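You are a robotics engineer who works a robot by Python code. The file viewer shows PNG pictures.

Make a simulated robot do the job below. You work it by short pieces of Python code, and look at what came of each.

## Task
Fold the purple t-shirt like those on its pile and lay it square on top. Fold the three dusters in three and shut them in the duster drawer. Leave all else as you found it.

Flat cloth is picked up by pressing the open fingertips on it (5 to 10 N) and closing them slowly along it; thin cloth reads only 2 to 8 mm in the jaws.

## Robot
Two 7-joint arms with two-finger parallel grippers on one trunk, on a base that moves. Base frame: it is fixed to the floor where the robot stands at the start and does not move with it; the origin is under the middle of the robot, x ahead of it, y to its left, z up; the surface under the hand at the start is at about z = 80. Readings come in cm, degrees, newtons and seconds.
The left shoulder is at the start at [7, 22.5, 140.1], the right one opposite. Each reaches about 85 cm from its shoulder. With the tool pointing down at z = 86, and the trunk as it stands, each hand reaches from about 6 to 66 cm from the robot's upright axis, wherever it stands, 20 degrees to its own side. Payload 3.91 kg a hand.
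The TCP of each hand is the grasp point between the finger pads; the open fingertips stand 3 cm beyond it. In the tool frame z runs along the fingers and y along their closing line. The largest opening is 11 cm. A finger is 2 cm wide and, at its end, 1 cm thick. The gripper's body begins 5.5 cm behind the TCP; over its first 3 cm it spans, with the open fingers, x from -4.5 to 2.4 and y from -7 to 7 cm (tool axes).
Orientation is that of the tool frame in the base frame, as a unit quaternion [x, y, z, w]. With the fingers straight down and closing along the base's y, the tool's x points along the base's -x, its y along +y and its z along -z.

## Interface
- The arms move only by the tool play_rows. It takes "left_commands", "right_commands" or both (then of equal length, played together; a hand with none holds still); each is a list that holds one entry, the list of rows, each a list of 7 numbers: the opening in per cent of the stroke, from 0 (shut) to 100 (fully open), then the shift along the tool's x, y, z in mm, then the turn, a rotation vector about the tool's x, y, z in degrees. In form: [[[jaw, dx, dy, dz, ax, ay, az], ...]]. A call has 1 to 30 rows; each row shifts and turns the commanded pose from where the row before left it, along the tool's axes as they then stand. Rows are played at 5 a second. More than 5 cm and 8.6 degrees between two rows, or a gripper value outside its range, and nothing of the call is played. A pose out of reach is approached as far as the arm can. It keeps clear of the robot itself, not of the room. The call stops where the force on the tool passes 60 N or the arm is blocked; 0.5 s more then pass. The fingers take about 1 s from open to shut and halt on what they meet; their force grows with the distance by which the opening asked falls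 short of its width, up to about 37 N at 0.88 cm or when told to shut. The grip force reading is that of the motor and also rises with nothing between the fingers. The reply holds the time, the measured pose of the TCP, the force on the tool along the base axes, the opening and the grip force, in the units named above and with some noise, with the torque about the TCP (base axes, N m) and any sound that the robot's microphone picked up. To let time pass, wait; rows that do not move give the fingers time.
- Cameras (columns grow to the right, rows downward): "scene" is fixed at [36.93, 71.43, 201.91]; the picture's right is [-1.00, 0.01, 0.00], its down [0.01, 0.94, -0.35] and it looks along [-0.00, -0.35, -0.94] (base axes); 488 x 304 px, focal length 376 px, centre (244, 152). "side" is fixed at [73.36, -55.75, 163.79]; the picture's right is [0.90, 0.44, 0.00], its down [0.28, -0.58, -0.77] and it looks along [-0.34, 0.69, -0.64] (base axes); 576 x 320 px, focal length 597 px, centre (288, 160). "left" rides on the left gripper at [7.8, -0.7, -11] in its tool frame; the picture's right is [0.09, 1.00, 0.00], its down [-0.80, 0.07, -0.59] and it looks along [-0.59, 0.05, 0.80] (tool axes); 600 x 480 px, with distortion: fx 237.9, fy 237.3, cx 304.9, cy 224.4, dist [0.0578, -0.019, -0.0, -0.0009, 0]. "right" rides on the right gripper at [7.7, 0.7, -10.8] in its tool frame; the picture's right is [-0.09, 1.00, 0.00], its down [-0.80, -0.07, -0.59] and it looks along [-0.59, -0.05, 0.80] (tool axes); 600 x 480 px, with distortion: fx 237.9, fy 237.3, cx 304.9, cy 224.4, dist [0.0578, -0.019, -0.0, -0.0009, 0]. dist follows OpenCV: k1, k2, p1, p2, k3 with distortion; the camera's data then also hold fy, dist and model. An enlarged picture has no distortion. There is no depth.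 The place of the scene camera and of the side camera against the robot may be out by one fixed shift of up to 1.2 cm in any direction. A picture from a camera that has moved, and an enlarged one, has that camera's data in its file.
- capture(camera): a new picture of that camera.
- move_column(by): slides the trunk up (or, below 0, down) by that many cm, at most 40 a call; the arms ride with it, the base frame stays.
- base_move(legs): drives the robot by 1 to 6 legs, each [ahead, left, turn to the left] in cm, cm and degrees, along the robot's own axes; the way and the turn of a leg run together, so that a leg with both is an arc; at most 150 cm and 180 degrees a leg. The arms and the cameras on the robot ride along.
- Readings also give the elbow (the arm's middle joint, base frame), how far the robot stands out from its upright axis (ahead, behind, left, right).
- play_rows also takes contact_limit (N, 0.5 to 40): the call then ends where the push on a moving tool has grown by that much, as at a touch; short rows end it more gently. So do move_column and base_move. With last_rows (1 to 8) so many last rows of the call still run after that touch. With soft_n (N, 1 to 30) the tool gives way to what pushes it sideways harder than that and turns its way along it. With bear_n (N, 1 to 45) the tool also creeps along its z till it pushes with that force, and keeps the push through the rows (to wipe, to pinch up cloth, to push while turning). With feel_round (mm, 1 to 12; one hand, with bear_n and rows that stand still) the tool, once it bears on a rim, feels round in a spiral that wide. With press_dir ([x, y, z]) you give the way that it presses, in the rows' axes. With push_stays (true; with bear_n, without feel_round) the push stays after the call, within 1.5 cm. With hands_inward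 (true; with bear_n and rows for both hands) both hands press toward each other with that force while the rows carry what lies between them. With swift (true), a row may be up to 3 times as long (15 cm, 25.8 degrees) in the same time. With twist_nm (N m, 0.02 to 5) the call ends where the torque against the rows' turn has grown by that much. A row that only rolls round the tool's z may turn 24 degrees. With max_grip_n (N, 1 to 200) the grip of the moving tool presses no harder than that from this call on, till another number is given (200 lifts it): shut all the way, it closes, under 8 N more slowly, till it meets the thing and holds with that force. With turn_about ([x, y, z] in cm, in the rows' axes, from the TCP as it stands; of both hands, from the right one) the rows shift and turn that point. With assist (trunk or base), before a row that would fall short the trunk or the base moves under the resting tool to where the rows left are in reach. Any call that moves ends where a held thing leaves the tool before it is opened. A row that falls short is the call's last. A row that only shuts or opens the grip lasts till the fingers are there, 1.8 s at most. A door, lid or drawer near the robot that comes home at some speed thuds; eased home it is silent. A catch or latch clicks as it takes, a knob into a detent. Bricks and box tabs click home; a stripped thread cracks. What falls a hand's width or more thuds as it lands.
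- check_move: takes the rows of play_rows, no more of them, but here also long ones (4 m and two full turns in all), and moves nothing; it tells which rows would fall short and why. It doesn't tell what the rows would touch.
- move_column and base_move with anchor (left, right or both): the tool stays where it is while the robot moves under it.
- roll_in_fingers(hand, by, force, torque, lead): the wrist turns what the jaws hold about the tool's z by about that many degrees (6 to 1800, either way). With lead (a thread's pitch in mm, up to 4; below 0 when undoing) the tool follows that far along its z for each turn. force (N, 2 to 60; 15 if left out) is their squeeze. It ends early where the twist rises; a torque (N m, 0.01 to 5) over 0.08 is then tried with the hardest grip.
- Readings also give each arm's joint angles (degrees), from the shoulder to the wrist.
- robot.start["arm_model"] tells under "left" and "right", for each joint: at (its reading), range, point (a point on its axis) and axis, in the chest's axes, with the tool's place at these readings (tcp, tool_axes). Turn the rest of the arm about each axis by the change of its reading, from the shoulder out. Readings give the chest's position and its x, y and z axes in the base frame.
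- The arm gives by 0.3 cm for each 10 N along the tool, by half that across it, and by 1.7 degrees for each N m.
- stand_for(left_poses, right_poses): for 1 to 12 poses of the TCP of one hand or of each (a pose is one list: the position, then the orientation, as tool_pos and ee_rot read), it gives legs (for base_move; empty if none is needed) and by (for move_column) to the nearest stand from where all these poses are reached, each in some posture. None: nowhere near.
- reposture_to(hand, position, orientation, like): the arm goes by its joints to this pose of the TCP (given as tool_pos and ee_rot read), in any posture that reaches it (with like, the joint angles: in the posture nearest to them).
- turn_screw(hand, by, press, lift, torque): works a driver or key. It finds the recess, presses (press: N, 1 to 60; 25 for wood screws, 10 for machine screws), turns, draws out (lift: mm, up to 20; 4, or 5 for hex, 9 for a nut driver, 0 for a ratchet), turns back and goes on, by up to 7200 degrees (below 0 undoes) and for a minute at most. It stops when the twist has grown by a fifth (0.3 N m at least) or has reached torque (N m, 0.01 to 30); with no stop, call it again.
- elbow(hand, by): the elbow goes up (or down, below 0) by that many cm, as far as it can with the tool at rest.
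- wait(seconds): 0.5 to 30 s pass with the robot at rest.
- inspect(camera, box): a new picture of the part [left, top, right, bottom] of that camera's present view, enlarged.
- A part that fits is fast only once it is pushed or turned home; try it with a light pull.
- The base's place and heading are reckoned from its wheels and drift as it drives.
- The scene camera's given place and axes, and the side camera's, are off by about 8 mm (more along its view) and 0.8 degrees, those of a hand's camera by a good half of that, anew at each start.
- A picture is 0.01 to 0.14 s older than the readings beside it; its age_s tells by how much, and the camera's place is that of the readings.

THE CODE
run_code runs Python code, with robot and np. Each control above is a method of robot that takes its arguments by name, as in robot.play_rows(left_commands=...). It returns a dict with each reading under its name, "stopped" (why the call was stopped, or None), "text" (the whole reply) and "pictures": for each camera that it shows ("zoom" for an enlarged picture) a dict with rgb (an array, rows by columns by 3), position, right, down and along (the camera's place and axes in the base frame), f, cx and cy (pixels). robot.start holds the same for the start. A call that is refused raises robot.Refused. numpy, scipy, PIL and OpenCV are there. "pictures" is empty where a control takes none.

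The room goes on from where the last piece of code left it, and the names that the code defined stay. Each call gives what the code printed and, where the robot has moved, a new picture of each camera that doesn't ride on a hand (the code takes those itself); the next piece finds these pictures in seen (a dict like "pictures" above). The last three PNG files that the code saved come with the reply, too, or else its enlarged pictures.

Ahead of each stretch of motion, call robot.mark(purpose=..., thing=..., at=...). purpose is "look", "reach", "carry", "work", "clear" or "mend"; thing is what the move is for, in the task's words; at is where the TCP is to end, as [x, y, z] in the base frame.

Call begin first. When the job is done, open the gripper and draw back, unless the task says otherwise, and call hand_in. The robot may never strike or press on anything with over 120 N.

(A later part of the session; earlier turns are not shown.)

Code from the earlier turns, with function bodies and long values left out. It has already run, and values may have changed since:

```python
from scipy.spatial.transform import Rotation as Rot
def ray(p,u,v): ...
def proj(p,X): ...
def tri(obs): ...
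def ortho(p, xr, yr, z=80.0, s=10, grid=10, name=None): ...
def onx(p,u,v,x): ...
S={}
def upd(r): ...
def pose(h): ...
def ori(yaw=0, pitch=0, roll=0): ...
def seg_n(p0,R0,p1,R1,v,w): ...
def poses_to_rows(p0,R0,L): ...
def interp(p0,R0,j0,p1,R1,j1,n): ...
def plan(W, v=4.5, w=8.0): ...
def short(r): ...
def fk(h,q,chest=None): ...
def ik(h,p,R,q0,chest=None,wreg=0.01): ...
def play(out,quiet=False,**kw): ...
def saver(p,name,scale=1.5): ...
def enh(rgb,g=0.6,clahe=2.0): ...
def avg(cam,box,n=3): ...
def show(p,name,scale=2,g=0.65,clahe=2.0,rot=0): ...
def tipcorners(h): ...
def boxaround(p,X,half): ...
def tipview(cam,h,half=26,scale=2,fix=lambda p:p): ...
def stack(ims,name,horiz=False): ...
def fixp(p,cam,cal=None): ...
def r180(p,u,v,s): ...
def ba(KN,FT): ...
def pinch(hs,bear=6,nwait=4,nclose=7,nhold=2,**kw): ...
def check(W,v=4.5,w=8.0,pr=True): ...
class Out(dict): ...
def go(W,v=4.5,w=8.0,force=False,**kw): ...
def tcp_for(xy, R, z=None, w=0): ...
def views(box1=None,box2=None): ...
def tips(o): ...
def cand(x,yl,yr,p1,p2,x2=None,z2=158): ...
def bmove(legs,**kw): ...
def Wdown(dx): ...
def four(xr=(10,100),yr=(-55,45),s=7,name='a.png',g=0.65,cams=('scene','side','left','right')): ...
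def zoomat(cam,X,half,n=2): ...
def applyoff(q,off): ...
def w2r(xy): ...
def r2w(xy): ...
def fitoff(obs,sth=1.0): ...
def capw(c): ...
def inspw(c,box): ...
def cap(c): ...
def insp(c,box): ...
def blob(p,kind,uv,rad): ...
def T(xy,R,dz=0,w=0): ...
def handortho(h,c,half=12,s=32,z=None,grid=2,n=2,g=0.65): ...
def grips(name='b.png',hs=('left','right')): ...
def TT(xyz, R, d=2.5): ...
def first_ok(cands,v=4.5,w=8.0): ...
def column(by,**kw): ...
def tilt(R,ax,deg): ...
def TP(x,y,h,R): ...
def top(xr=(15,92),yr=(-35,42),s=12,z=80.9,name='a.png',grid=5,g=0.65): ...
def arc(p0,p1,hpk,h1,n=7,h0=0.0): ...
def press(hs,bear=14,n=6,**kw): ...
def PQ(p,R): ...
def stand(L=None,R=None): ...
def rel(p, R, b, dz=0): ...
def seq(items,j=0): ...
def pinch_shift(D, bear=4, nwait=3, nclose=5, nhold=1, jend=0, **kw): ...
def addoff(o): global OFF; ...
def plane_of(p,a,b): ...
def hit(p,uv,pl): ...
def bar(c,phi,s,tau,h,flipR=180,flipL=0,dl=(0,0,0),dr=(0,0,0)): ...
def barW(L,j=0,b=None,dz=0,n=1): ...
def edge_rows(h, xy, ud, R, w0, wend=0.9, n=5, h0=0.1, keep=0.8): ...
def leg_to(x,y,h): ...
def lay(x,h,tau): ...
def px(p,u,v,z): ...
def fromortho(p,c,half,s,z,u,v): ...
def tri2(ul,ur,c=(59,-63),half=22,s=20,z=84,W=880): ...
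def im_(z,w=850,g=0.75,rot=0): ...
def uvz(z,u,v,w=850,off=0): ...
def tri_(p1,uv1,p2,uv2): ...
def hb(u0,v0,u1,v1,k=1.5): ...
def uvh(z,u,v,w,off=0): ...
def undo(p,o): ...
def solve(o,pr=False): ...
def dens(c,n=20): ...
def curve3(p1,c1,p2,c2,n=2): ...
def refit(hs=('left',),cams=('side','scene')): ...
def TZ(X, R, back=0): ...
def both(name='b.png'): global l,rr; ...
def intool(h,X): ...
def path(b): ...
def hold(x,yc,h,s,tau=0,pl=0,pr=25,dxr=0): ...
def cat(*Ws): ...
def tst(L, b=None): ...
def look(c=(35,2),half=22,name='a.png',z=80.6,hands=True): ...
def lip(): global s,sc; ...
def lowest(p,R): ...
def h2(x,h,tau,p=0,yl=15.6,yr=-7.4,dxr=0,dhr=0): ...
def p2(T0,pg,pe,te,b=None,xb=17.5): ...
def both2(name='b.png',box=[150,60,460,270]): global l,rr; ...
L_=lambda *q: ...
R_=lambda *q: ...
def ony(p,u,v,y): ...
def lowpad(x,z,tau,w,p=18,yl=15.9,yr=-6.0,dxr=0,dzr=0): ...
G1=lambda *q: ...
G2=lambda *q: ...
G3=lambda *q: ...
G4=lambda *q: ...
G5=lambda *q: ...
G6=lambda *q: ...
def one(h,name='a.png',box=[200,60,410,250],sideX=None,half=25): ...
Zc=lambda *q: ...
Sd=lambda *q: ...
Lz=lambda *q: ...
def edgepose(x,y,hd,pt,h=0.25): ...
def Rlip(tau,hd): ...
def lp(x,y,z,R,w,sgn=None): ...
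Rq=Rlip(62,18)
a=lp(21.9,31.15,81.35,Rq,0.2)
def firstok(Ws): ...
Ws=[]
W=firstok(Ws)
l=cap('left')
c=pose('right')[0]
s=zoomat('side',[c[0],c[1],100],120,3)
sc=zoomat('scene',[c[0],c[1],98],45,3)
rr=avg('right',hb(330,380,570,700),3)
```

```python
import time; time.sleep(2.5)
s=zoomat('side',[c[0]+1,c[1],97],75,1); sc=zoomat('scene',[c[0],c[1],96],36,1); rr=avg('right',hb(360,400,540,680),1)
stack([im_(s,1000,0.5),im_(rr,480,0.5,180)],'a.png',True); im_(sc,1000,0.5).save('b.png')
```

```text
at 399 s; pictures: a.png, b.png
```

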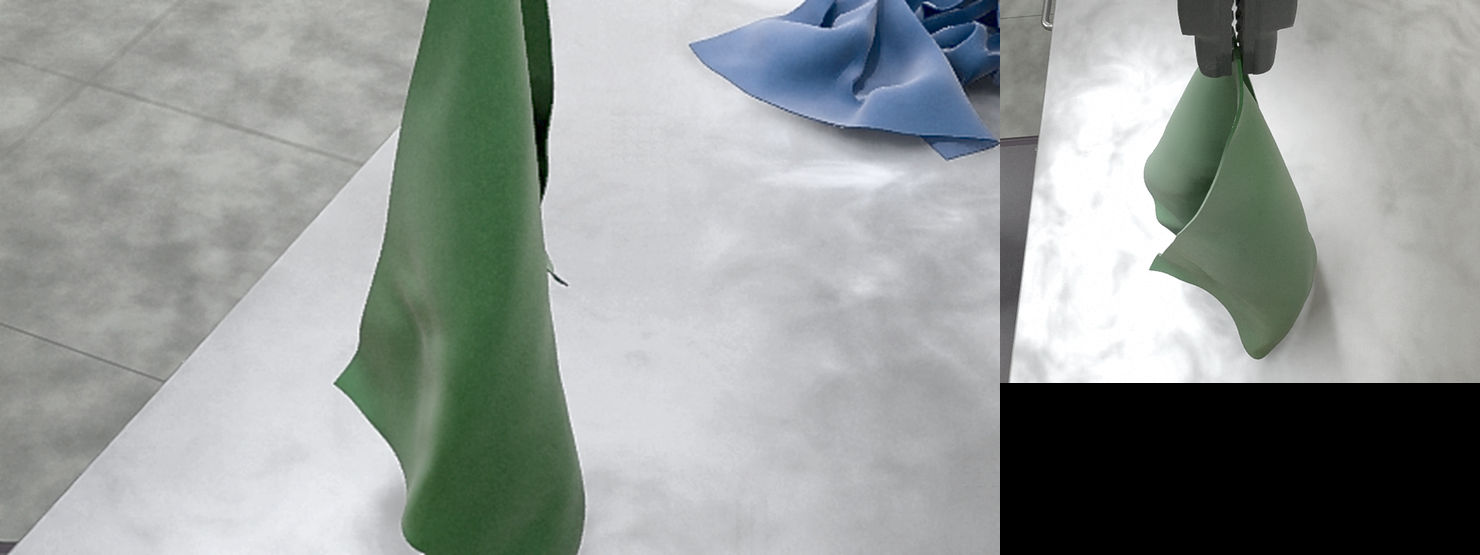

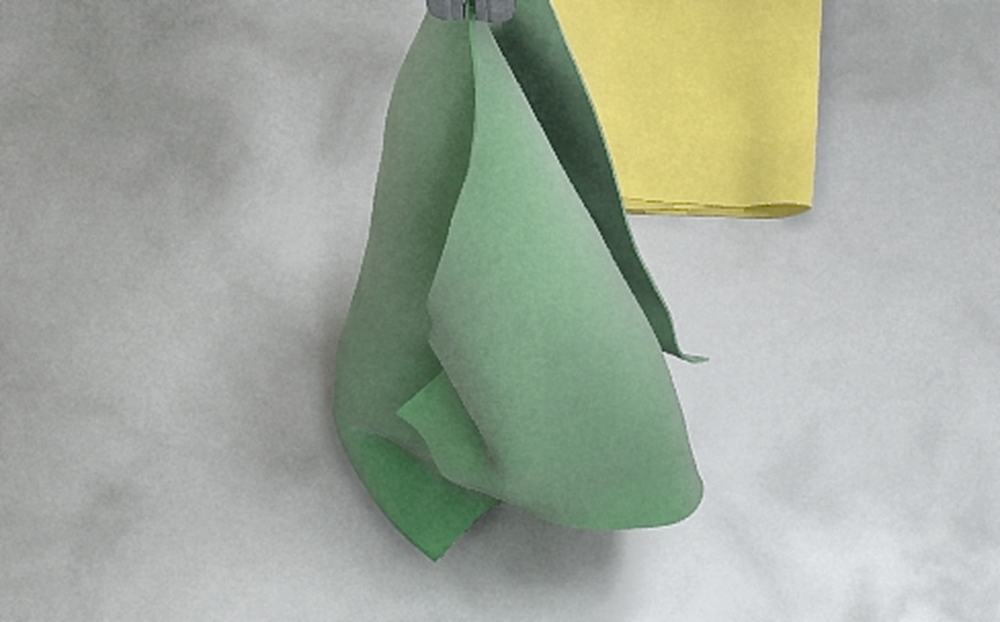

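```python
E=tri([(s,)+uvz(s,567,286,1000),(sc,)+uvz(sc,397,413,1000)]); print(E)
ax=np.array([45,31.5]); rel_=E[0][:2]-c[:2]
opts=[]
for dy in (125,110):
    Ep=np.r_[ax+Rot.from_euler('z',dy,degrees=True).apply([rel_[0],rel_[1],0])[:2],E[0][2]-1.5]
    Rl=ori(dy-180,72); Rlm_=ori(-75,36); Rr1=ori(90+dy/2); Rr2=ori(90+dy)
    W={'right':[(TP(43.5,31,40,Rr1),Rr1,0),(TP(*ax,40,Rr2),Rr2,0),(TP(*ax,38,Rr2),Rr2,0,3)],
       'left':[([38,55,104],Rlm_,33),(TZ(Ep,Rl,12),Rl,33),(TZ(Ep,Rl,11),Rl,33)]}
    Wt=cat(W,{'right':[None,(TP(43,29,37,Rr1),Rr1,0),hold(40,38,35,24,0,28,28)[1]+(0,)],'left':[(TZ(Ep,Rl,-2),Rl,33),(TP(40,42,22,ori(-75,50)),ori(-75,50),0),hold(40,38,35,24,0,28,28)[0]+(0,)]})
    print(dy,Ep.round(1),check(W),check(Wt)); opts.append(W)
```

```text
(array([45.00263518, 34.18083685, 94.9591572 ]), [np.float64(0.0889401063276178), np.float64(0.08894010632759884)])
CHECK: every row is in reach
CHECK: every row is in reach
125 [40.2 32.2 93.5] True True
CHECK: every row is in reach
CHECK: every row is in reach
110 [40.5 33.4 93.5] True True
at 403 s; pictures: scene, side
```

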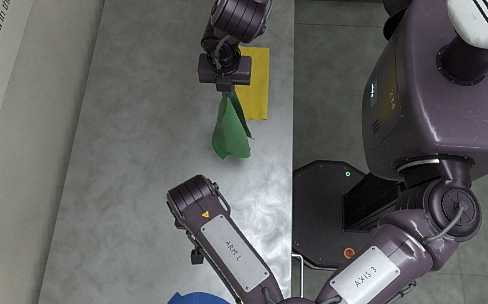

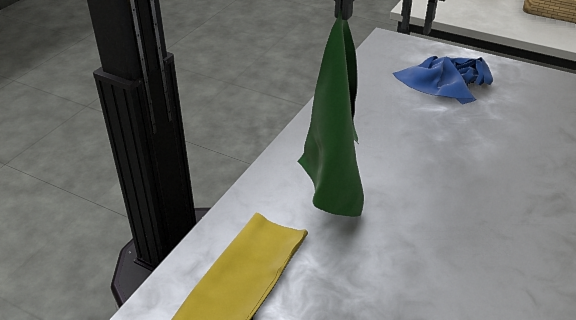

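```python
dy=100
Ep=np.r_[ax+Rot.from_euler('z',dy,degrees=True).apply([rel_[0],rel_[1],0])[:2],E[0][2]-2]
Rl=ori(-58,74); Rlm_=ori(-75,37); Rr1=ori(90+dy/2); Rr2=ori(90+dy)
W={'right':[(TP(43.5,31,40,Rr1),Rr1,0),(TP(*ax,40,Rr2),Rr2,0),(TP(*ax,38,Rr2),Rr2,0,4)],
   'left':[([38,55,104],Rlm_,33),(TZ(Ep,Rl,11),Rl,33),(TZ(Ep,Rl,9),Rl,33)]}
robot.mark(purpose='reach',thing='green duster',at=TZ(Ep,Rl,9).round(1).tolist())
r=go(W,w=6)
time.sleep(2.5)
l=avg('left',[150,0,450,260],1); rr=avg('right',hb(330,380,570,680),1); sc=zoomat('scene',[43,33,95],36,1); s=zoomat('side',[43,33,95],75,1)
stack([im_(l,950,0.5,180),im_(rr,660,0.5,180)],'a.png',True); stack([im_(sc,850,0.5),im_(s,850,0.5)],'b.png',True)
```

```text
t=408.1 stopped=None
  l p=[34.91, 44.15, 96.18] z^=[0.51, -0.82, -0.28] F=[1.5, 0.4, 0.1] w=3.65 gf=0.0 J=[44.3, 53.3, -115.0, 102.5, 33.9, 8.5, 48.0]
  r p=[45.11, 31.73, 121.36] z^=[-0.0, -0.0, -1.0] F=[-0.6, -1.4, 0.4] w=0.2 gf=15.3 J=[129.1, 14.7, -126.5, 98.6, -59.8, 33.5, -19.4]
  TEXT: left joints allow a turn about the tool's z of: [230.0, -130.0] | right joints allow a turn about the tool's z of: [200.0, -160.0]
at 409 s; pictures: scene, side, a.png, b.png
```

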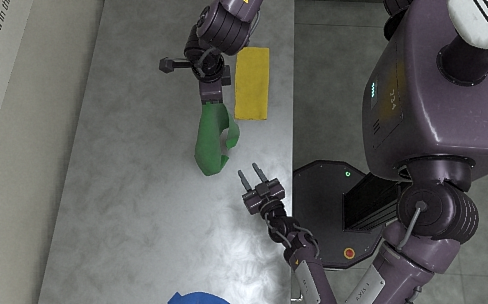

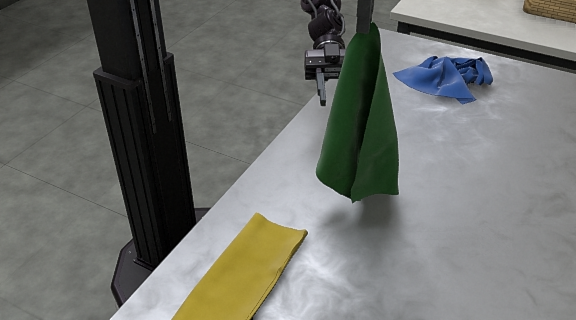

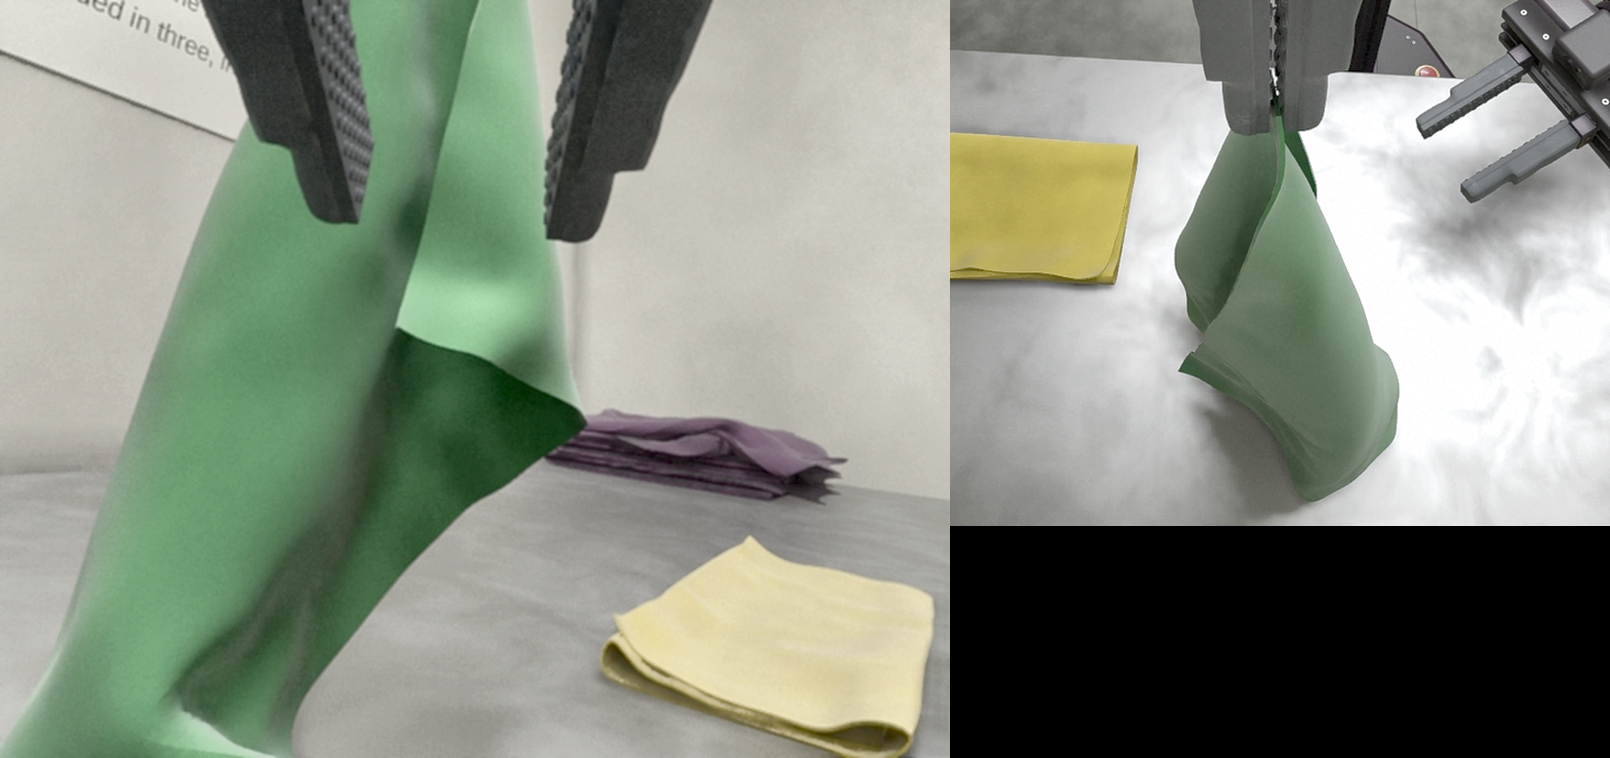

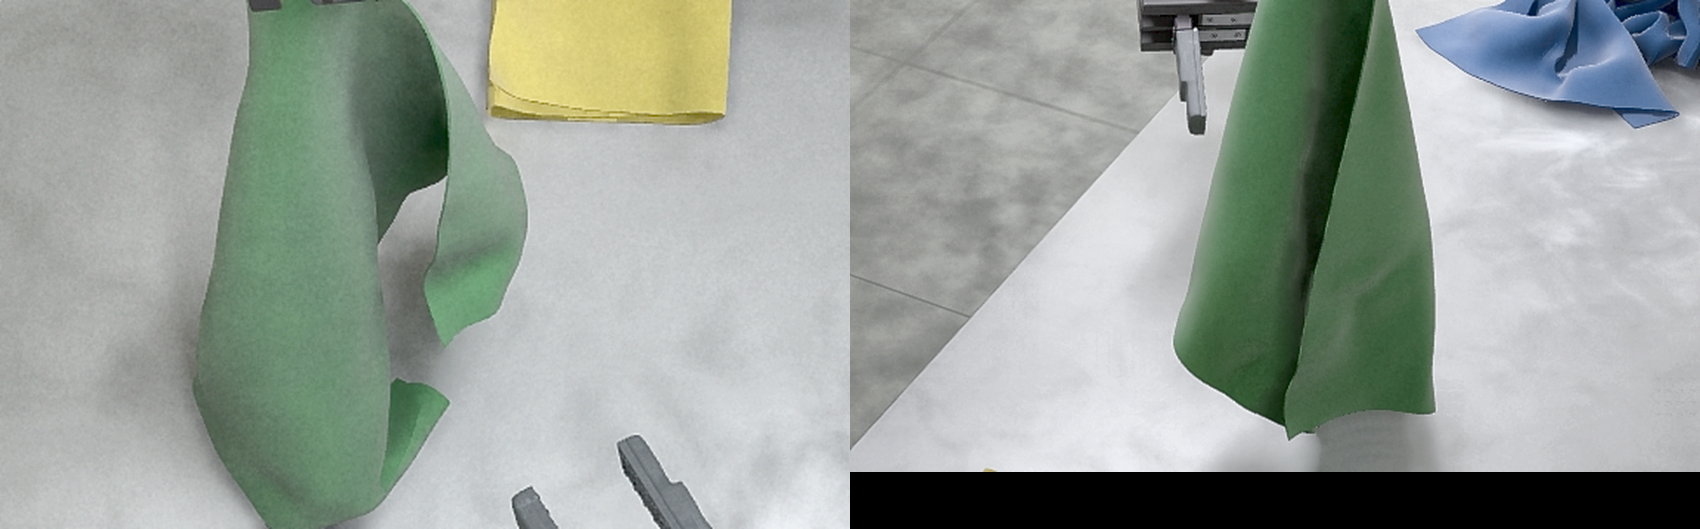

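```python
L_=lambda *q:uvh(l,*q,950); Sc=lambda *q:uvz(sc,*q,850)
print('E',[np.round(x,2) for x in tri([(l,)+L_(398,328),(sc,)+Sc(446,345)])])
print('short',curve3(sc,[Sc(*q) for q in[(446,345),(435,318),(426,290),(433,262),(440,235),(447,180)]],l,[L_(*q) for q in[(398,328),(404,300),(413,265),(425,205),(437,150),(455,80),(472,10)]],1).round(2))
print('long',curve3(sc,[Sc(*q) for q in[(446,345),(470,327),(495,315),(510,280),(525,230)]],l,[L_(*q) for q in[(398,328),(430,342),(470,352),(520,385),(585,420)]],1).round(2))
ims=[]
for i in range(3):
    time.sleep(0.3); ims.append(im_(zoomat('scene',[42,33,93],20,1),560,0.5))
stack(ims,'a.png',True)
```

```text
E [array([42.19, 35.86, 92.87]), array([0.19, 0.19])]
short [[4.1960e+01 3.6170e+01 9.4100e+01 0.0000e+00]
 [4.2430e+01 3.5370e+01 9.5090e+01 1.0000e-02]
 [4.2760e+01 3.4720e+01 9.6560e+01 1.0000e-02]
 [4.2320e+01 3.4680e+01 9.9610e+01 1.0000e-02]
 [4.1910e+01 3.4550e+01 1.0221e+02 0.0000e+00]
 [4.1790e+01 3.3640e+01 1.0516e+02 5.3000e-01]]
long [[4.206e+01 3.567e+01 9.270e+01 2.000e-02]
 [4.114e+01 3.473e+01 9.241e+01 3.000e-02]
 [4.012e+01 3.396e+01 9.196e+01 3.000e-02]
 [3.963e+01 3.211e+01 9.131e+01 3.000e-02]
 [3.913e+01 2.945e+01 9.055e+01 3.000e-02]]
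at 409 s; pictures: a.png
```

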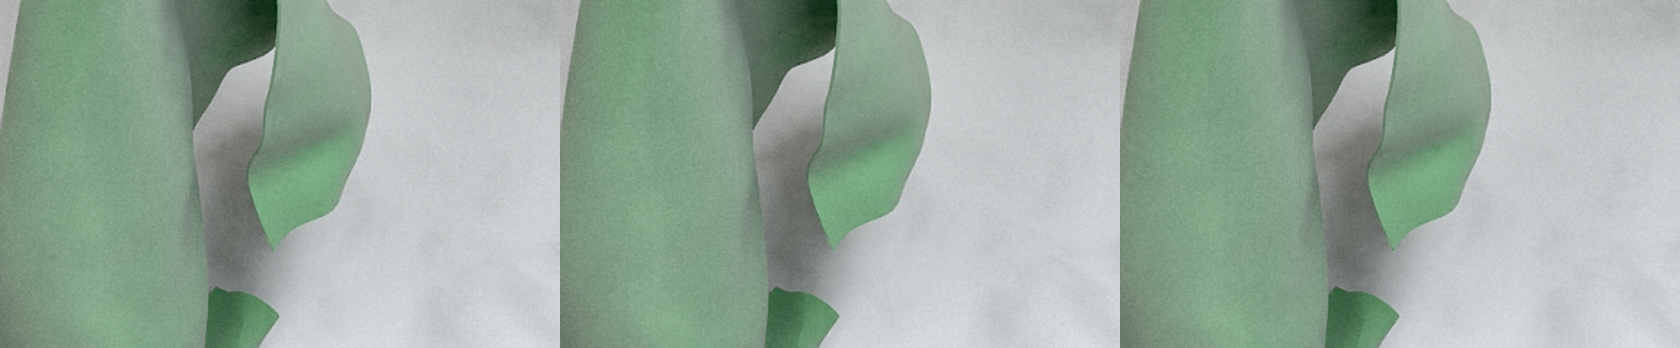

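```python
Rl=ori(-92,80); Gp=np.array([41.6,33.6,95.0])
W={'left':[(TZ(Gp,Rl,6.0),Rl,25)]}
print(check(cat(W,{'left':[(TZ(Gp,Rl,0),Rl,25)]})),lowest(*W['left'][0][:2]))
robot.mark(purpose='reach',thing='green duster',at=TZ(Gp,Rl).round(1).tolist())
r=go(W)
l=avg('left',[190,40,430,260],2); sc=zoomat('scene',[42,35,95],24,2)
stack([im_(l,850,0.5,180),im_(sc,850,0.5)],'a.png',True)
```

```text
CHECK: every row is in reach
True 7.572009880210032
t=410.3 stopped=None
  l p=[41.95, 42.45, 96.54] z^=[-0.03, -0.98, -0.18] F=[0.3, -0.8, 0.4] w=2.75 gf=0.1 J=[57.2, 38.0, -115.0, 72.1, 18.1, 50.7, 56.9]
  r p=[45.11, 31.68, 121.36] z^=[-0.0, -0.0, -1.0] F=[-3.3, -1.2, 1.8] w=0.2 gf=15.4 J=[129.1, 14.8, -126.4, 98.9, -59.8, 33.3, -19.2]
  TEXT: left joints allow a turn about the tool's z of: [260.0, -180.0]
at 410 s; pictures: scene, side, a.png
```

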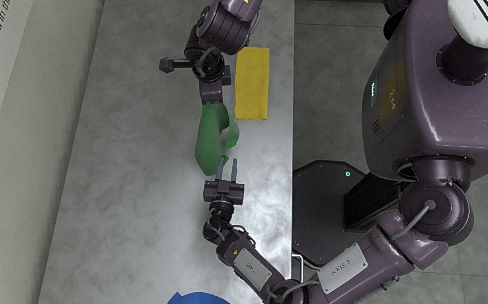

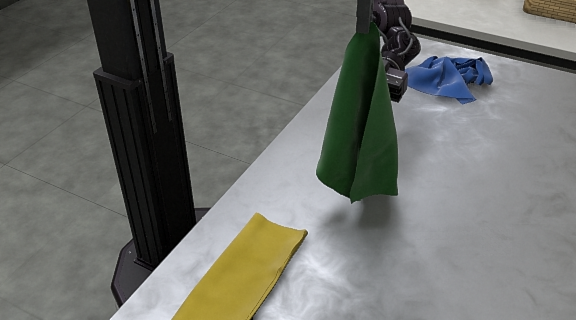

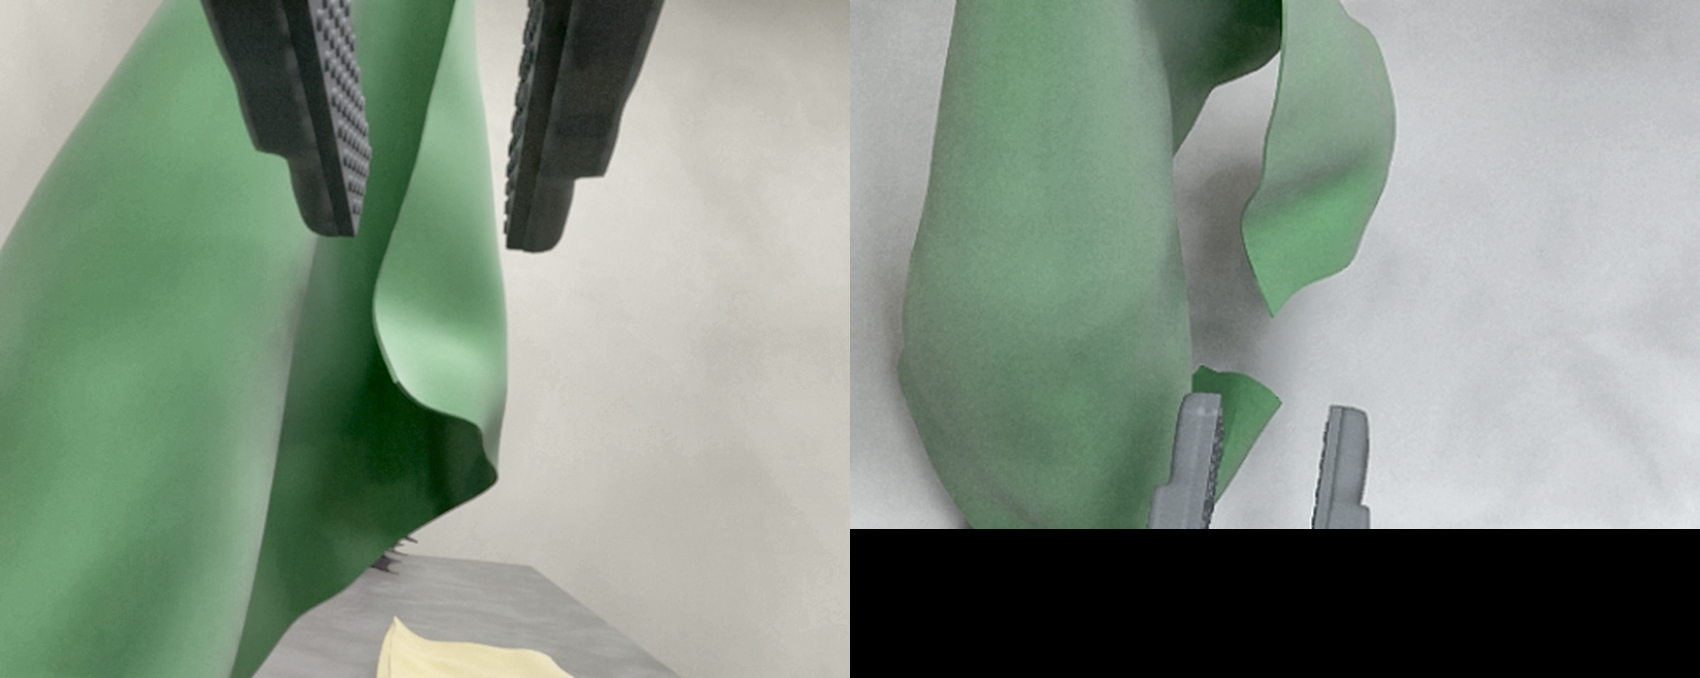

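```python
L_=lambda *q:uvh(l,*q,850); Sc=lambda *q:uvz(sc,*q,850,850)
pts={}
for nm,a,b in[('E',(395,381),(1273,317)),('k',(374,305),(1242,228)),('m',(478,422),(1350,265))]:
    X,res=tri([(l,)+L_(*a),(sc,)+Sc(*b)]); pts[nm]=X; print(nm,X.round(2),np.round(res,2),intool('left',X).round(2))
cv=curve3(l,[L_(*q) for q in[(395,381),(380,345),(374,305),(382,255),(402,190),(420,110)]],sc,[Sc(*q) for q in[(1273,317),(1255,275),(1242,228),(1262,178),(1268,130),(1280,60)]],1)
print(cv.round(2)); print(np.round([intool('left',x[:3]) for x in cv],2))
```

```text
E [42.34 35.77 92.82] [0.22 0.22] [2.49 0.61 4.22]
k [43.21 33.96 94.91] [0.22 0.22] [0.12 1.53 5.6 ]
m [40.26 33.87 92.21] [0.17 0.17] [ 2.76 -1.4   6.25]
[[4.275e+01 3.208e+01 9.323e+01 0.000e+00]
 [4.312e+01 3.358e+01 9.395e+01 1.100e-01]
 [4.321e+01 3.396e+01 9.491e+01 4.400e-01]
 [4.311e+01 3.444e+01 9.617e+01 4.500e-01]
 [4.284e+01 3.508e+01 9.787e+01 1.900e-01]
 [4.260e+01 3.587e+01 9.998e+01 5.000e-02]]
[[ 1.44  1.14  7.75]
 [ 1.    1.46  6.14]
 [ 0.12  1.53  5.6 ]
 [-1.04  1.41  4.91]
 [-2.6   1.12  3.99]
 [-4.54  0.85  2.85]]
at 410 s; pictures: none, as the robot has not moved
```

```python
R0=ori(-102,88); Rl2=R0*Rot.from_euler('z',-45,degrees=True); print(Rl2.apply([0,1,0]).round(2),Rl2.apply([1,0,0]).round(2))
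Gp=np.array([41.95,33.7,93.65])
print([ (k,(Rl2.inv().apply(v-Gp)).round(2)) for k,v in pts.items()])
W={'left':[(TZ(Gp,Rl2,4.0),Rl2,23),(TZ(Gp,Rl2,0),Rl2,23,4)]}
print(lowest(*W['left'][1][:2]))
r=go(W,v=3)
l=avg('left',[230,100,380,230],2); sc=zoomat('scene',[42,35,94],18,2)
stack([im_(l,750,0.5,180),im_(sc,850,0.5)],'a.png',True)
```

```text
[ 0.7  -0.12 -0.71] [-0.69  0.17 -0.71]
[('E', array([ 0.68,  0.6 , -2.07])), ('k', array([-1.71, -0.05, -0.56])), ('m', array([ 2.21, -0.18,  0.23]))]
4.246117292430014
t=413.9 stopped=None
  l p=[42.52, 36.54, 93.81] z^=[-0.21, -0.98, -0.03] F=[1.1, -0.4, -1.0] w=2.46 gf=0.0 J=[47.3, 19.3, -99.7, 45.3, -1.8, 71.1, 86.4]
  r p=[45.11, 31.66, 121.36] z^=[-0.0, -0.0, -1.0] F=[-2.1, -0.7, 0.9] w=0.2 gf=15.0 J=[129.1, 14.8, -126.4, 98.9, -59.8, 33.3, -19.2]
  TEXT: left joints allow a turn about the tool's z of: [310.0, -130.0]
at 414 s; pictures: scene, side, a.png
```

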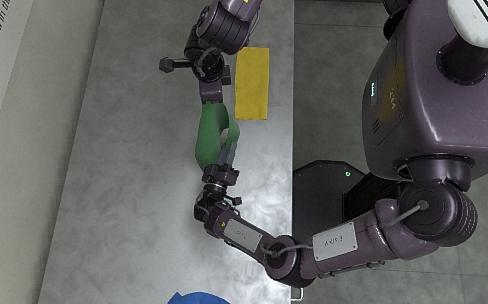

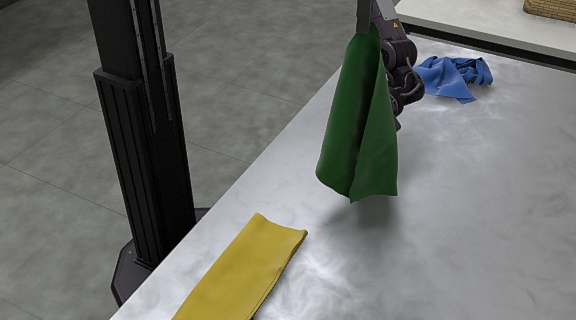

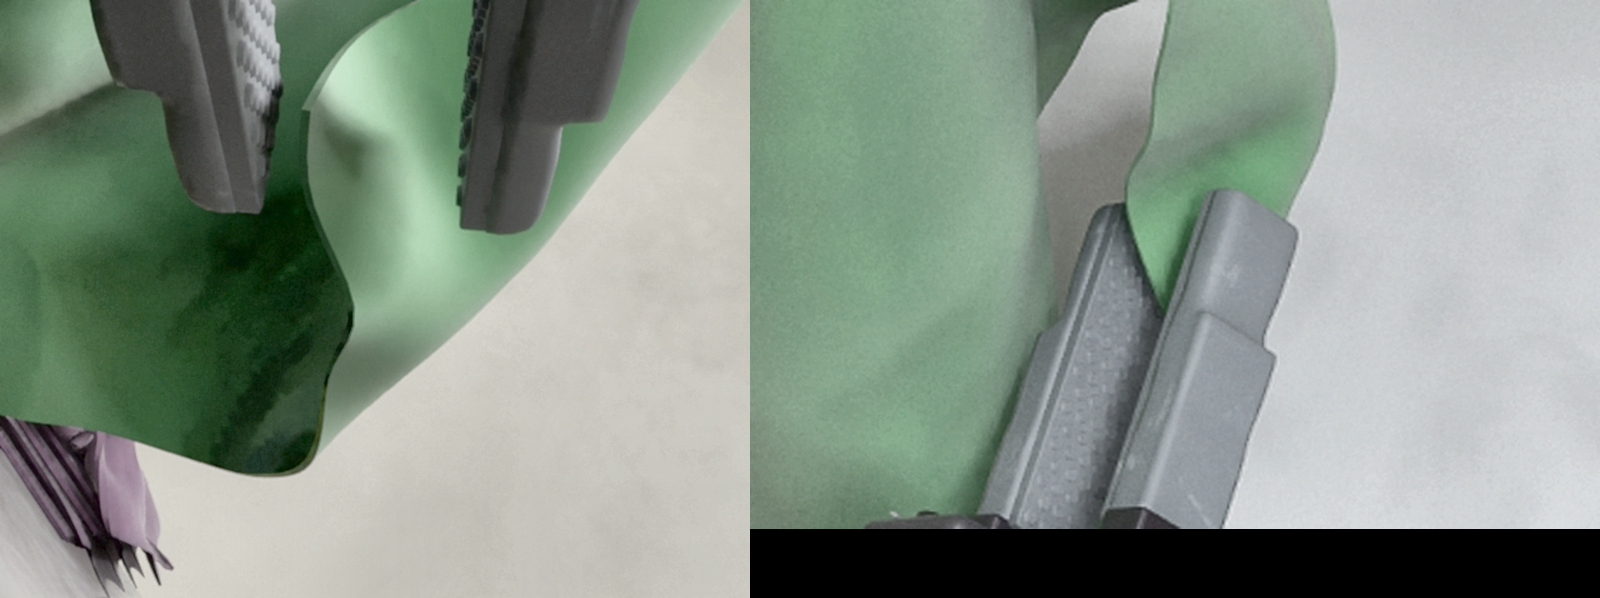

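```python
r=pinch(['left'],bear=0,nwait=0,nclose=4,nhold=5,max_grip_n=14)
if 0.1<S['left_grip_width']<0.27:
    YD=38.5
    l1,r1=hold(38,YD,35,25.3,0,28,28)
    W={'right':[(TP(43.5,29,38,ori(140,10)),ori(140,10),0),r1+(0,)],'left':[(TP(39.5,43,22,ori(-92,60)*Rot.from_euler('z',-15,degrees=True)),ori(-92,60)*Rot.from_euler('z',-15,degrees=True),0),l1+(0,)]}
    robot.mark(purpose='work',thing='green duster',at=l1[0].round(1).tolist())
    r=go(W,v=3.5,w=7)
s=zoomat('side',[38,38,98],140,1); sc=zoomat('scene',[38,38,99],70,1)
stack([im_(s,900,0.5),im_(sc,800,0.5)],'a.png',True); grips('b.png')
```

```text
t=417.9 stopped=None
  l p=[42.52, 36.65, 93.77] z^=[-0.21, -0.98, -0.03] F=[1.6, -0.4, -0.8] w=0.2 gf=19.6 J=[47.2, 19.2, -99.6, 44.9, -1.8, 71.5, 86.3]
  r p=[45.1, 31.65, 121.36] z^=[-0.0, -0.0, -1.0] F=[-2.2, -0.7, 0.7] w=0.2 gf=15.4 J=[129.1, 14.8, -126.4, 98.9, -59.8, 33.3, -19.2]
  TEXT: left joints allow a turn about the tool's z of: [310.0, -130.0]
t=422.2 stopped=None
  l p=[37.84, 52.3, 118.12] z^=[0.0, -0.46, -0.89] F=[2.0, -1.2, 0.9] w=0.2 gf=20.0 J=[121.5, 60.0, -123.2, 123.2, -51.6, 22.1, 67.1]
  r p=[37.98, 24.31, 117.99] z^=[0.0, 0.47, -0.88] F=[-0.3, -0.3, -0.8] w=0.2 gf=15.4 J=[114.3, 61.2, -115.2, 122.2, -55.2, 20.9, 65.1]
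  TEXT: left joints allow a turn about the tool's z of: [240.0, -110.0] | right joints allow a turn about the tool's z of: [110.0, -240.0]
at 423 s; pictures: scene, side, a.png, b.png
```

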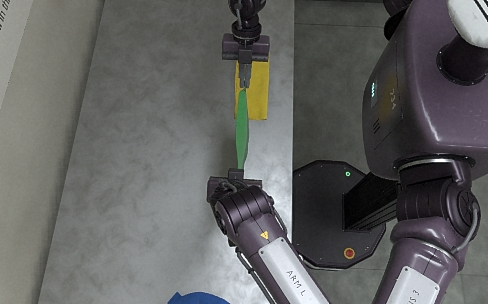

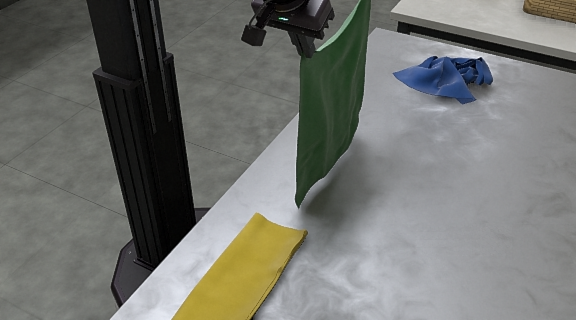

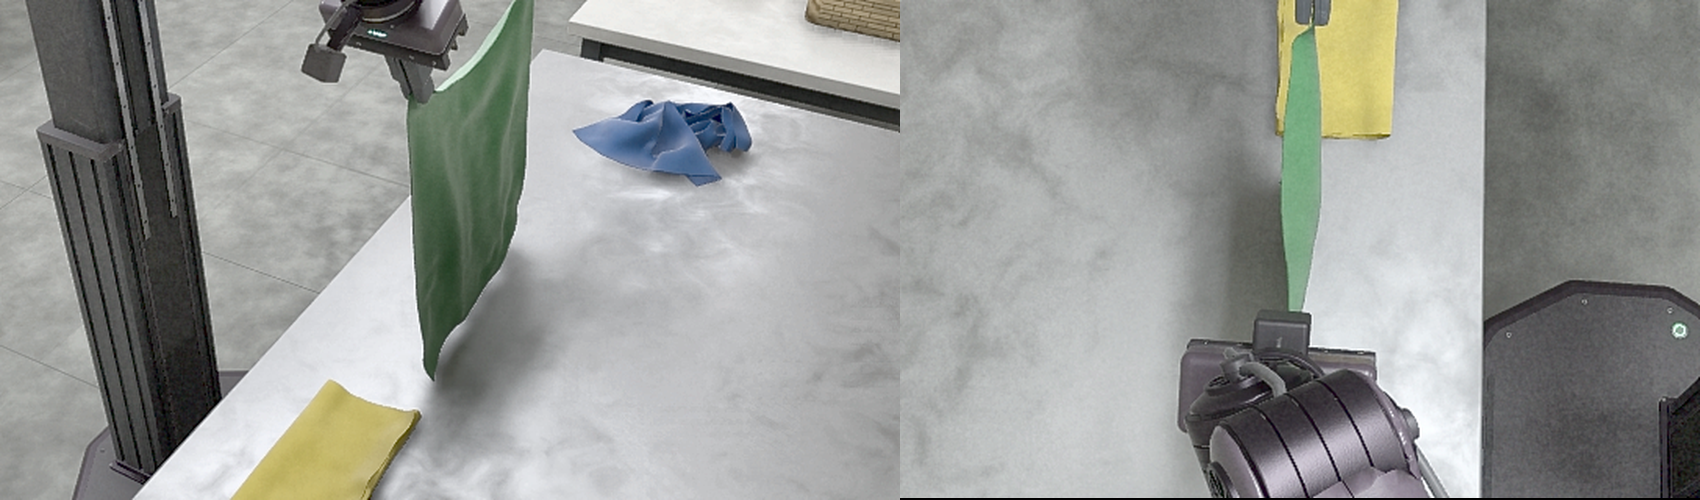

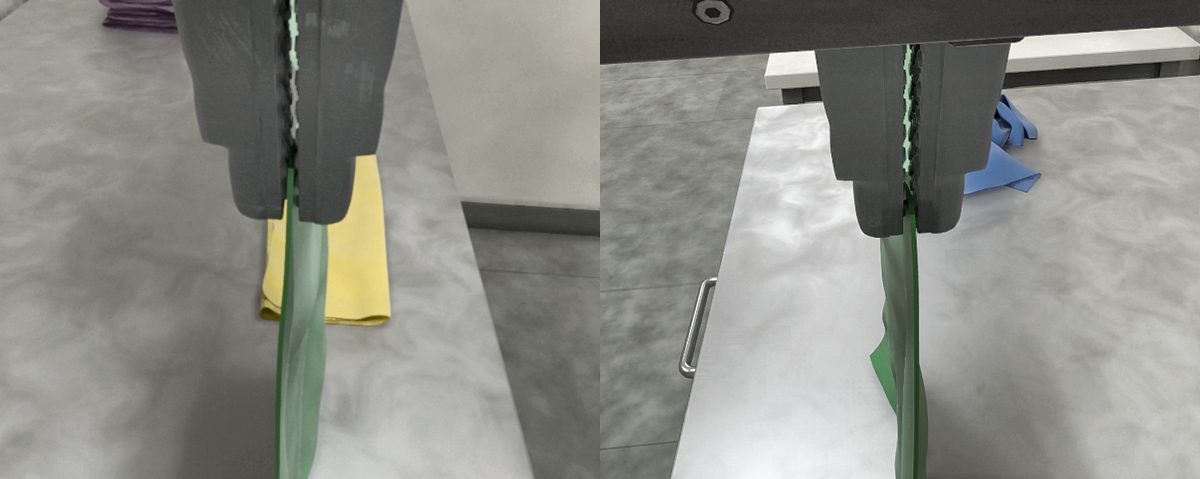

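```python
i1,zA,TA=tipview('scene','right',12,1); i3,zC,TC=tipview('side','right',22,1)
stack([i1,i3],'c.png',True)
print('bottom',[np.round(x,2) for x in tri([(s,)+uvz(s,434,380,900),(sc,)+uvz(sc,1281,183,800,900)])])
SY=26.0
def hg(x,h,tau,dxr=0.4): return hold(x,YD,h,SY,tau,28,28,dxr)
L=[hg(29,35.5,-12),hg(17.8,35.5,-28),hg(17.8,29.5,-28),hg(26.5,26,-25),hg(35,19.5,-20),hg(43,12.5,-12),hg(50.3,7.8,-2)]
check(barW(L+[hg(51.5,7.8,0)]),v=3)
```

```text
scene right [[[247.0, 179.0], [251.0, 126.0], [299.0, 127.0], [296.0, 180.0]], [[237.0, 178.0], [242.0, 125.0], [193.0, 123.0], [188.0, 176.0]]]
side right [[[302.0, 123.0], [266.0, 195.0], [226.0, 184.0], [262.0, 113.0]], [[310.0, 125.0], [274.0, 197.0], [314.0, 208.0], [351.0, 135.0]]]
bottom [array([40.72, 24.9 , 81.27]), array([0.13, 0.13])]
CHECK: every row is in reach
at 426 s; pictures: scene, side, c.png
```

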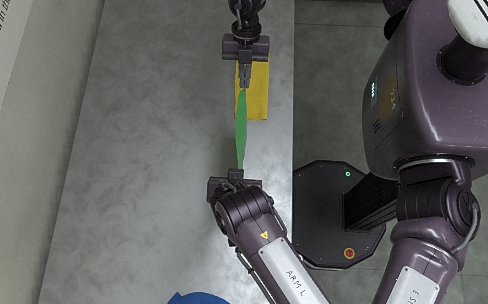

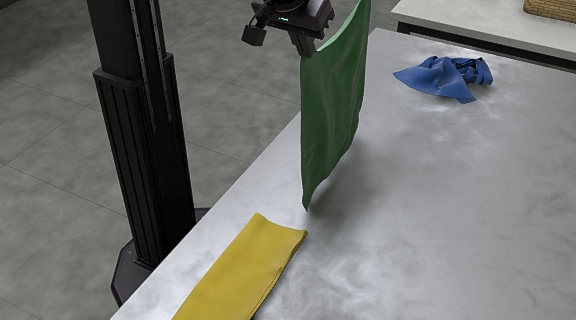

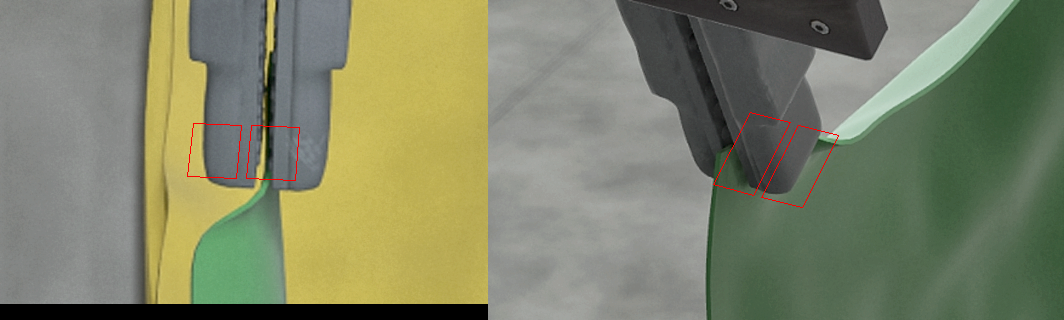

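```python
o=fitoff([(zA,(263,188),(TA[0][0]+TA[1][0])/2),(zC,(262,187),TC[1][1])],sth=0.3); addoff(o)
robot.mark(purpose='work',thing='green duster',at=L[-1][0][0].round(1).tolist())
r=go(barW(L),v=3)
def lip():
    global sc,s
    sc=zoomat('scene',[21.5,YD+14,80],14,3); s=zoomat('side',[21.5,YD-14,80],22,3)
    stack([im_(sc,850,0.6),im_(s,850,0.6)],'a.png',True)
    I=top((14,58),(YD-22,YD+22),s=20,z=80.6,name=None,grid=2); s2=zoomat('side',[36,YD,82],100,2); stack([I,im_(s2,900,0.6)],'b.png',True)
lip()
```

```text
off [ 0.43 -0.22 -0.  ] res [0.02 0.03]
OFF [0.06 1.54 2.51]
t=431.6 stopped=None
  l p=[50.61, 52.83, 90.62] z^=[-0.03, -0.48, -0.88] F=[-1.1, -0.1, 0.7] w=0.2 gf=20.1 J=[77.6, 29.6, -124.1, 64.8, -29.7, 27.7, 46.8]
  r p=[50.89, 24.18, 90.65] z^=[-0.03, 0.47, -0.88] F=[-1.2, -2.0, -1.9] w=0.2 gf=14.8 J=[78.1, 28.0, -125.3, 64.1, -28.9, 28.0, 48.4]
  TEXT: left joints allow a turn about the tool's z of: [230.0, -170.0] | right joints allow a turn about the tool's z of: [230.0, -240.0]
at 432 s; pictures: scene, side, a.png, b.png
```

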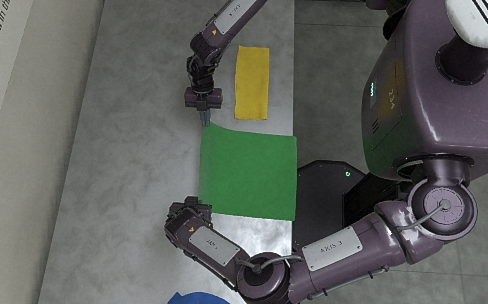

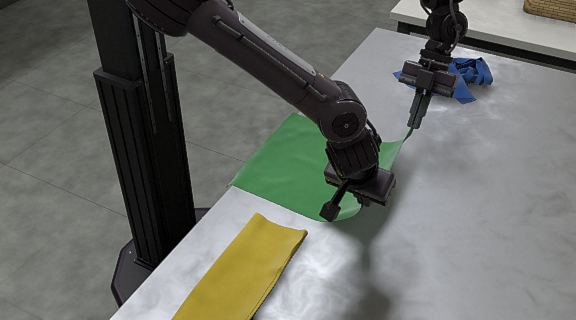

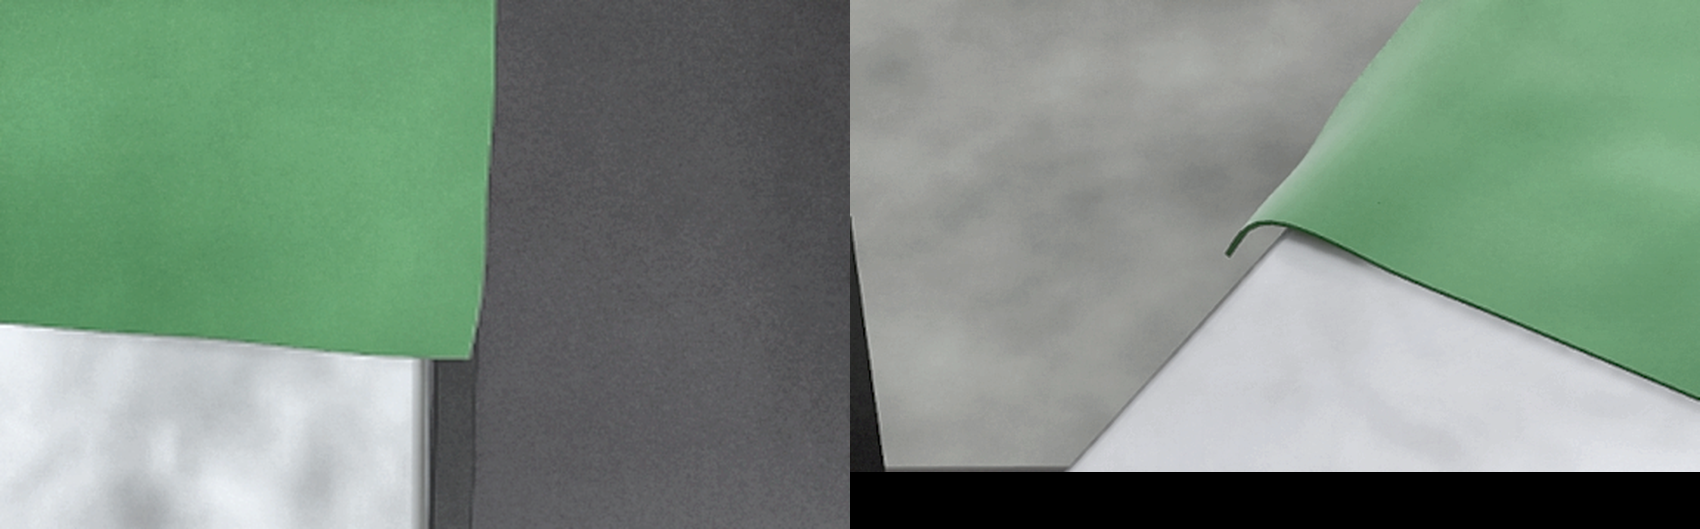

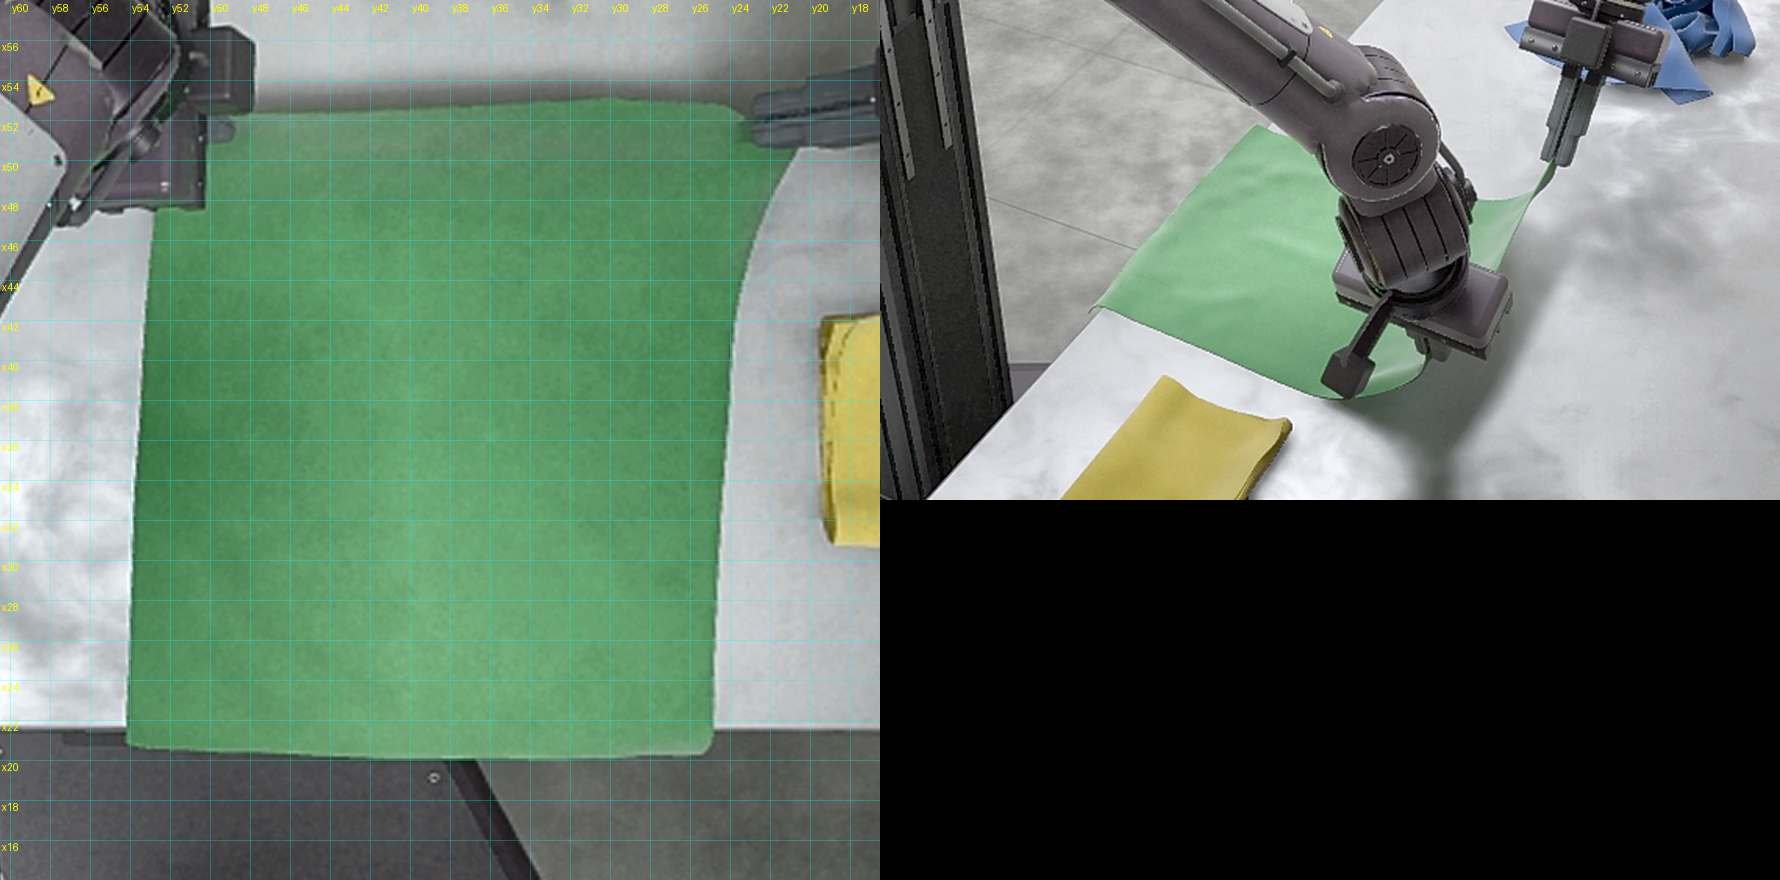

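```python
def hf(xl,xr,h,tau,yc): return hold(xl,yc,h,25.8,tau,26,26,xr-xl)
L=[hf(45.2,44.6,8.7,10,38.7),hf(40.3,39.0,6.8,25,39.0),hf(37.1,35.4,3.9,34,39.15),hf(35.5,33.7,2.0,38,39.2)]
print([(round(lowest(*a),1),round(lowest(*b),1)) for a,b in L])
robot.mark(purpose='work',thing='green duster',at=L[-1][0][0].round(1).tolist())
r=go(barW(L),v=2,w=6)
lip()
```

```text
[(14.0, 14.0), (9.8, 9.8), (5.4, 5.4), (2.9, 2.9)]
t=434.7 stopped=None
  l p=[33.84, 53.4, 84.42] z^=[0.55, -0.43, -0.71] F=[2.5, 0.4, 1.6] w=0.2 gf=19.4 J=[47.3, 51.4, -123.4, 97.3, 25.8, -19.1, 2.4]
  r p=[31.96, 24.97, 84.43] z^=[0.55, 0.44, -0.71] F=[1.3, -0.3, 0.2] w=0.2 gf=15.3 J=[46.0, 49.5, -124.3, 98.9, 28.1, -22.1, 0.6]
  TEXT: left joints allow a turn about the tool's z of: [180.0, -190.0] | right joints allow a turn about the tool's z of: [190.0, -180.0]
at 435 s; pictures: scene, side, a.png, b.png
```

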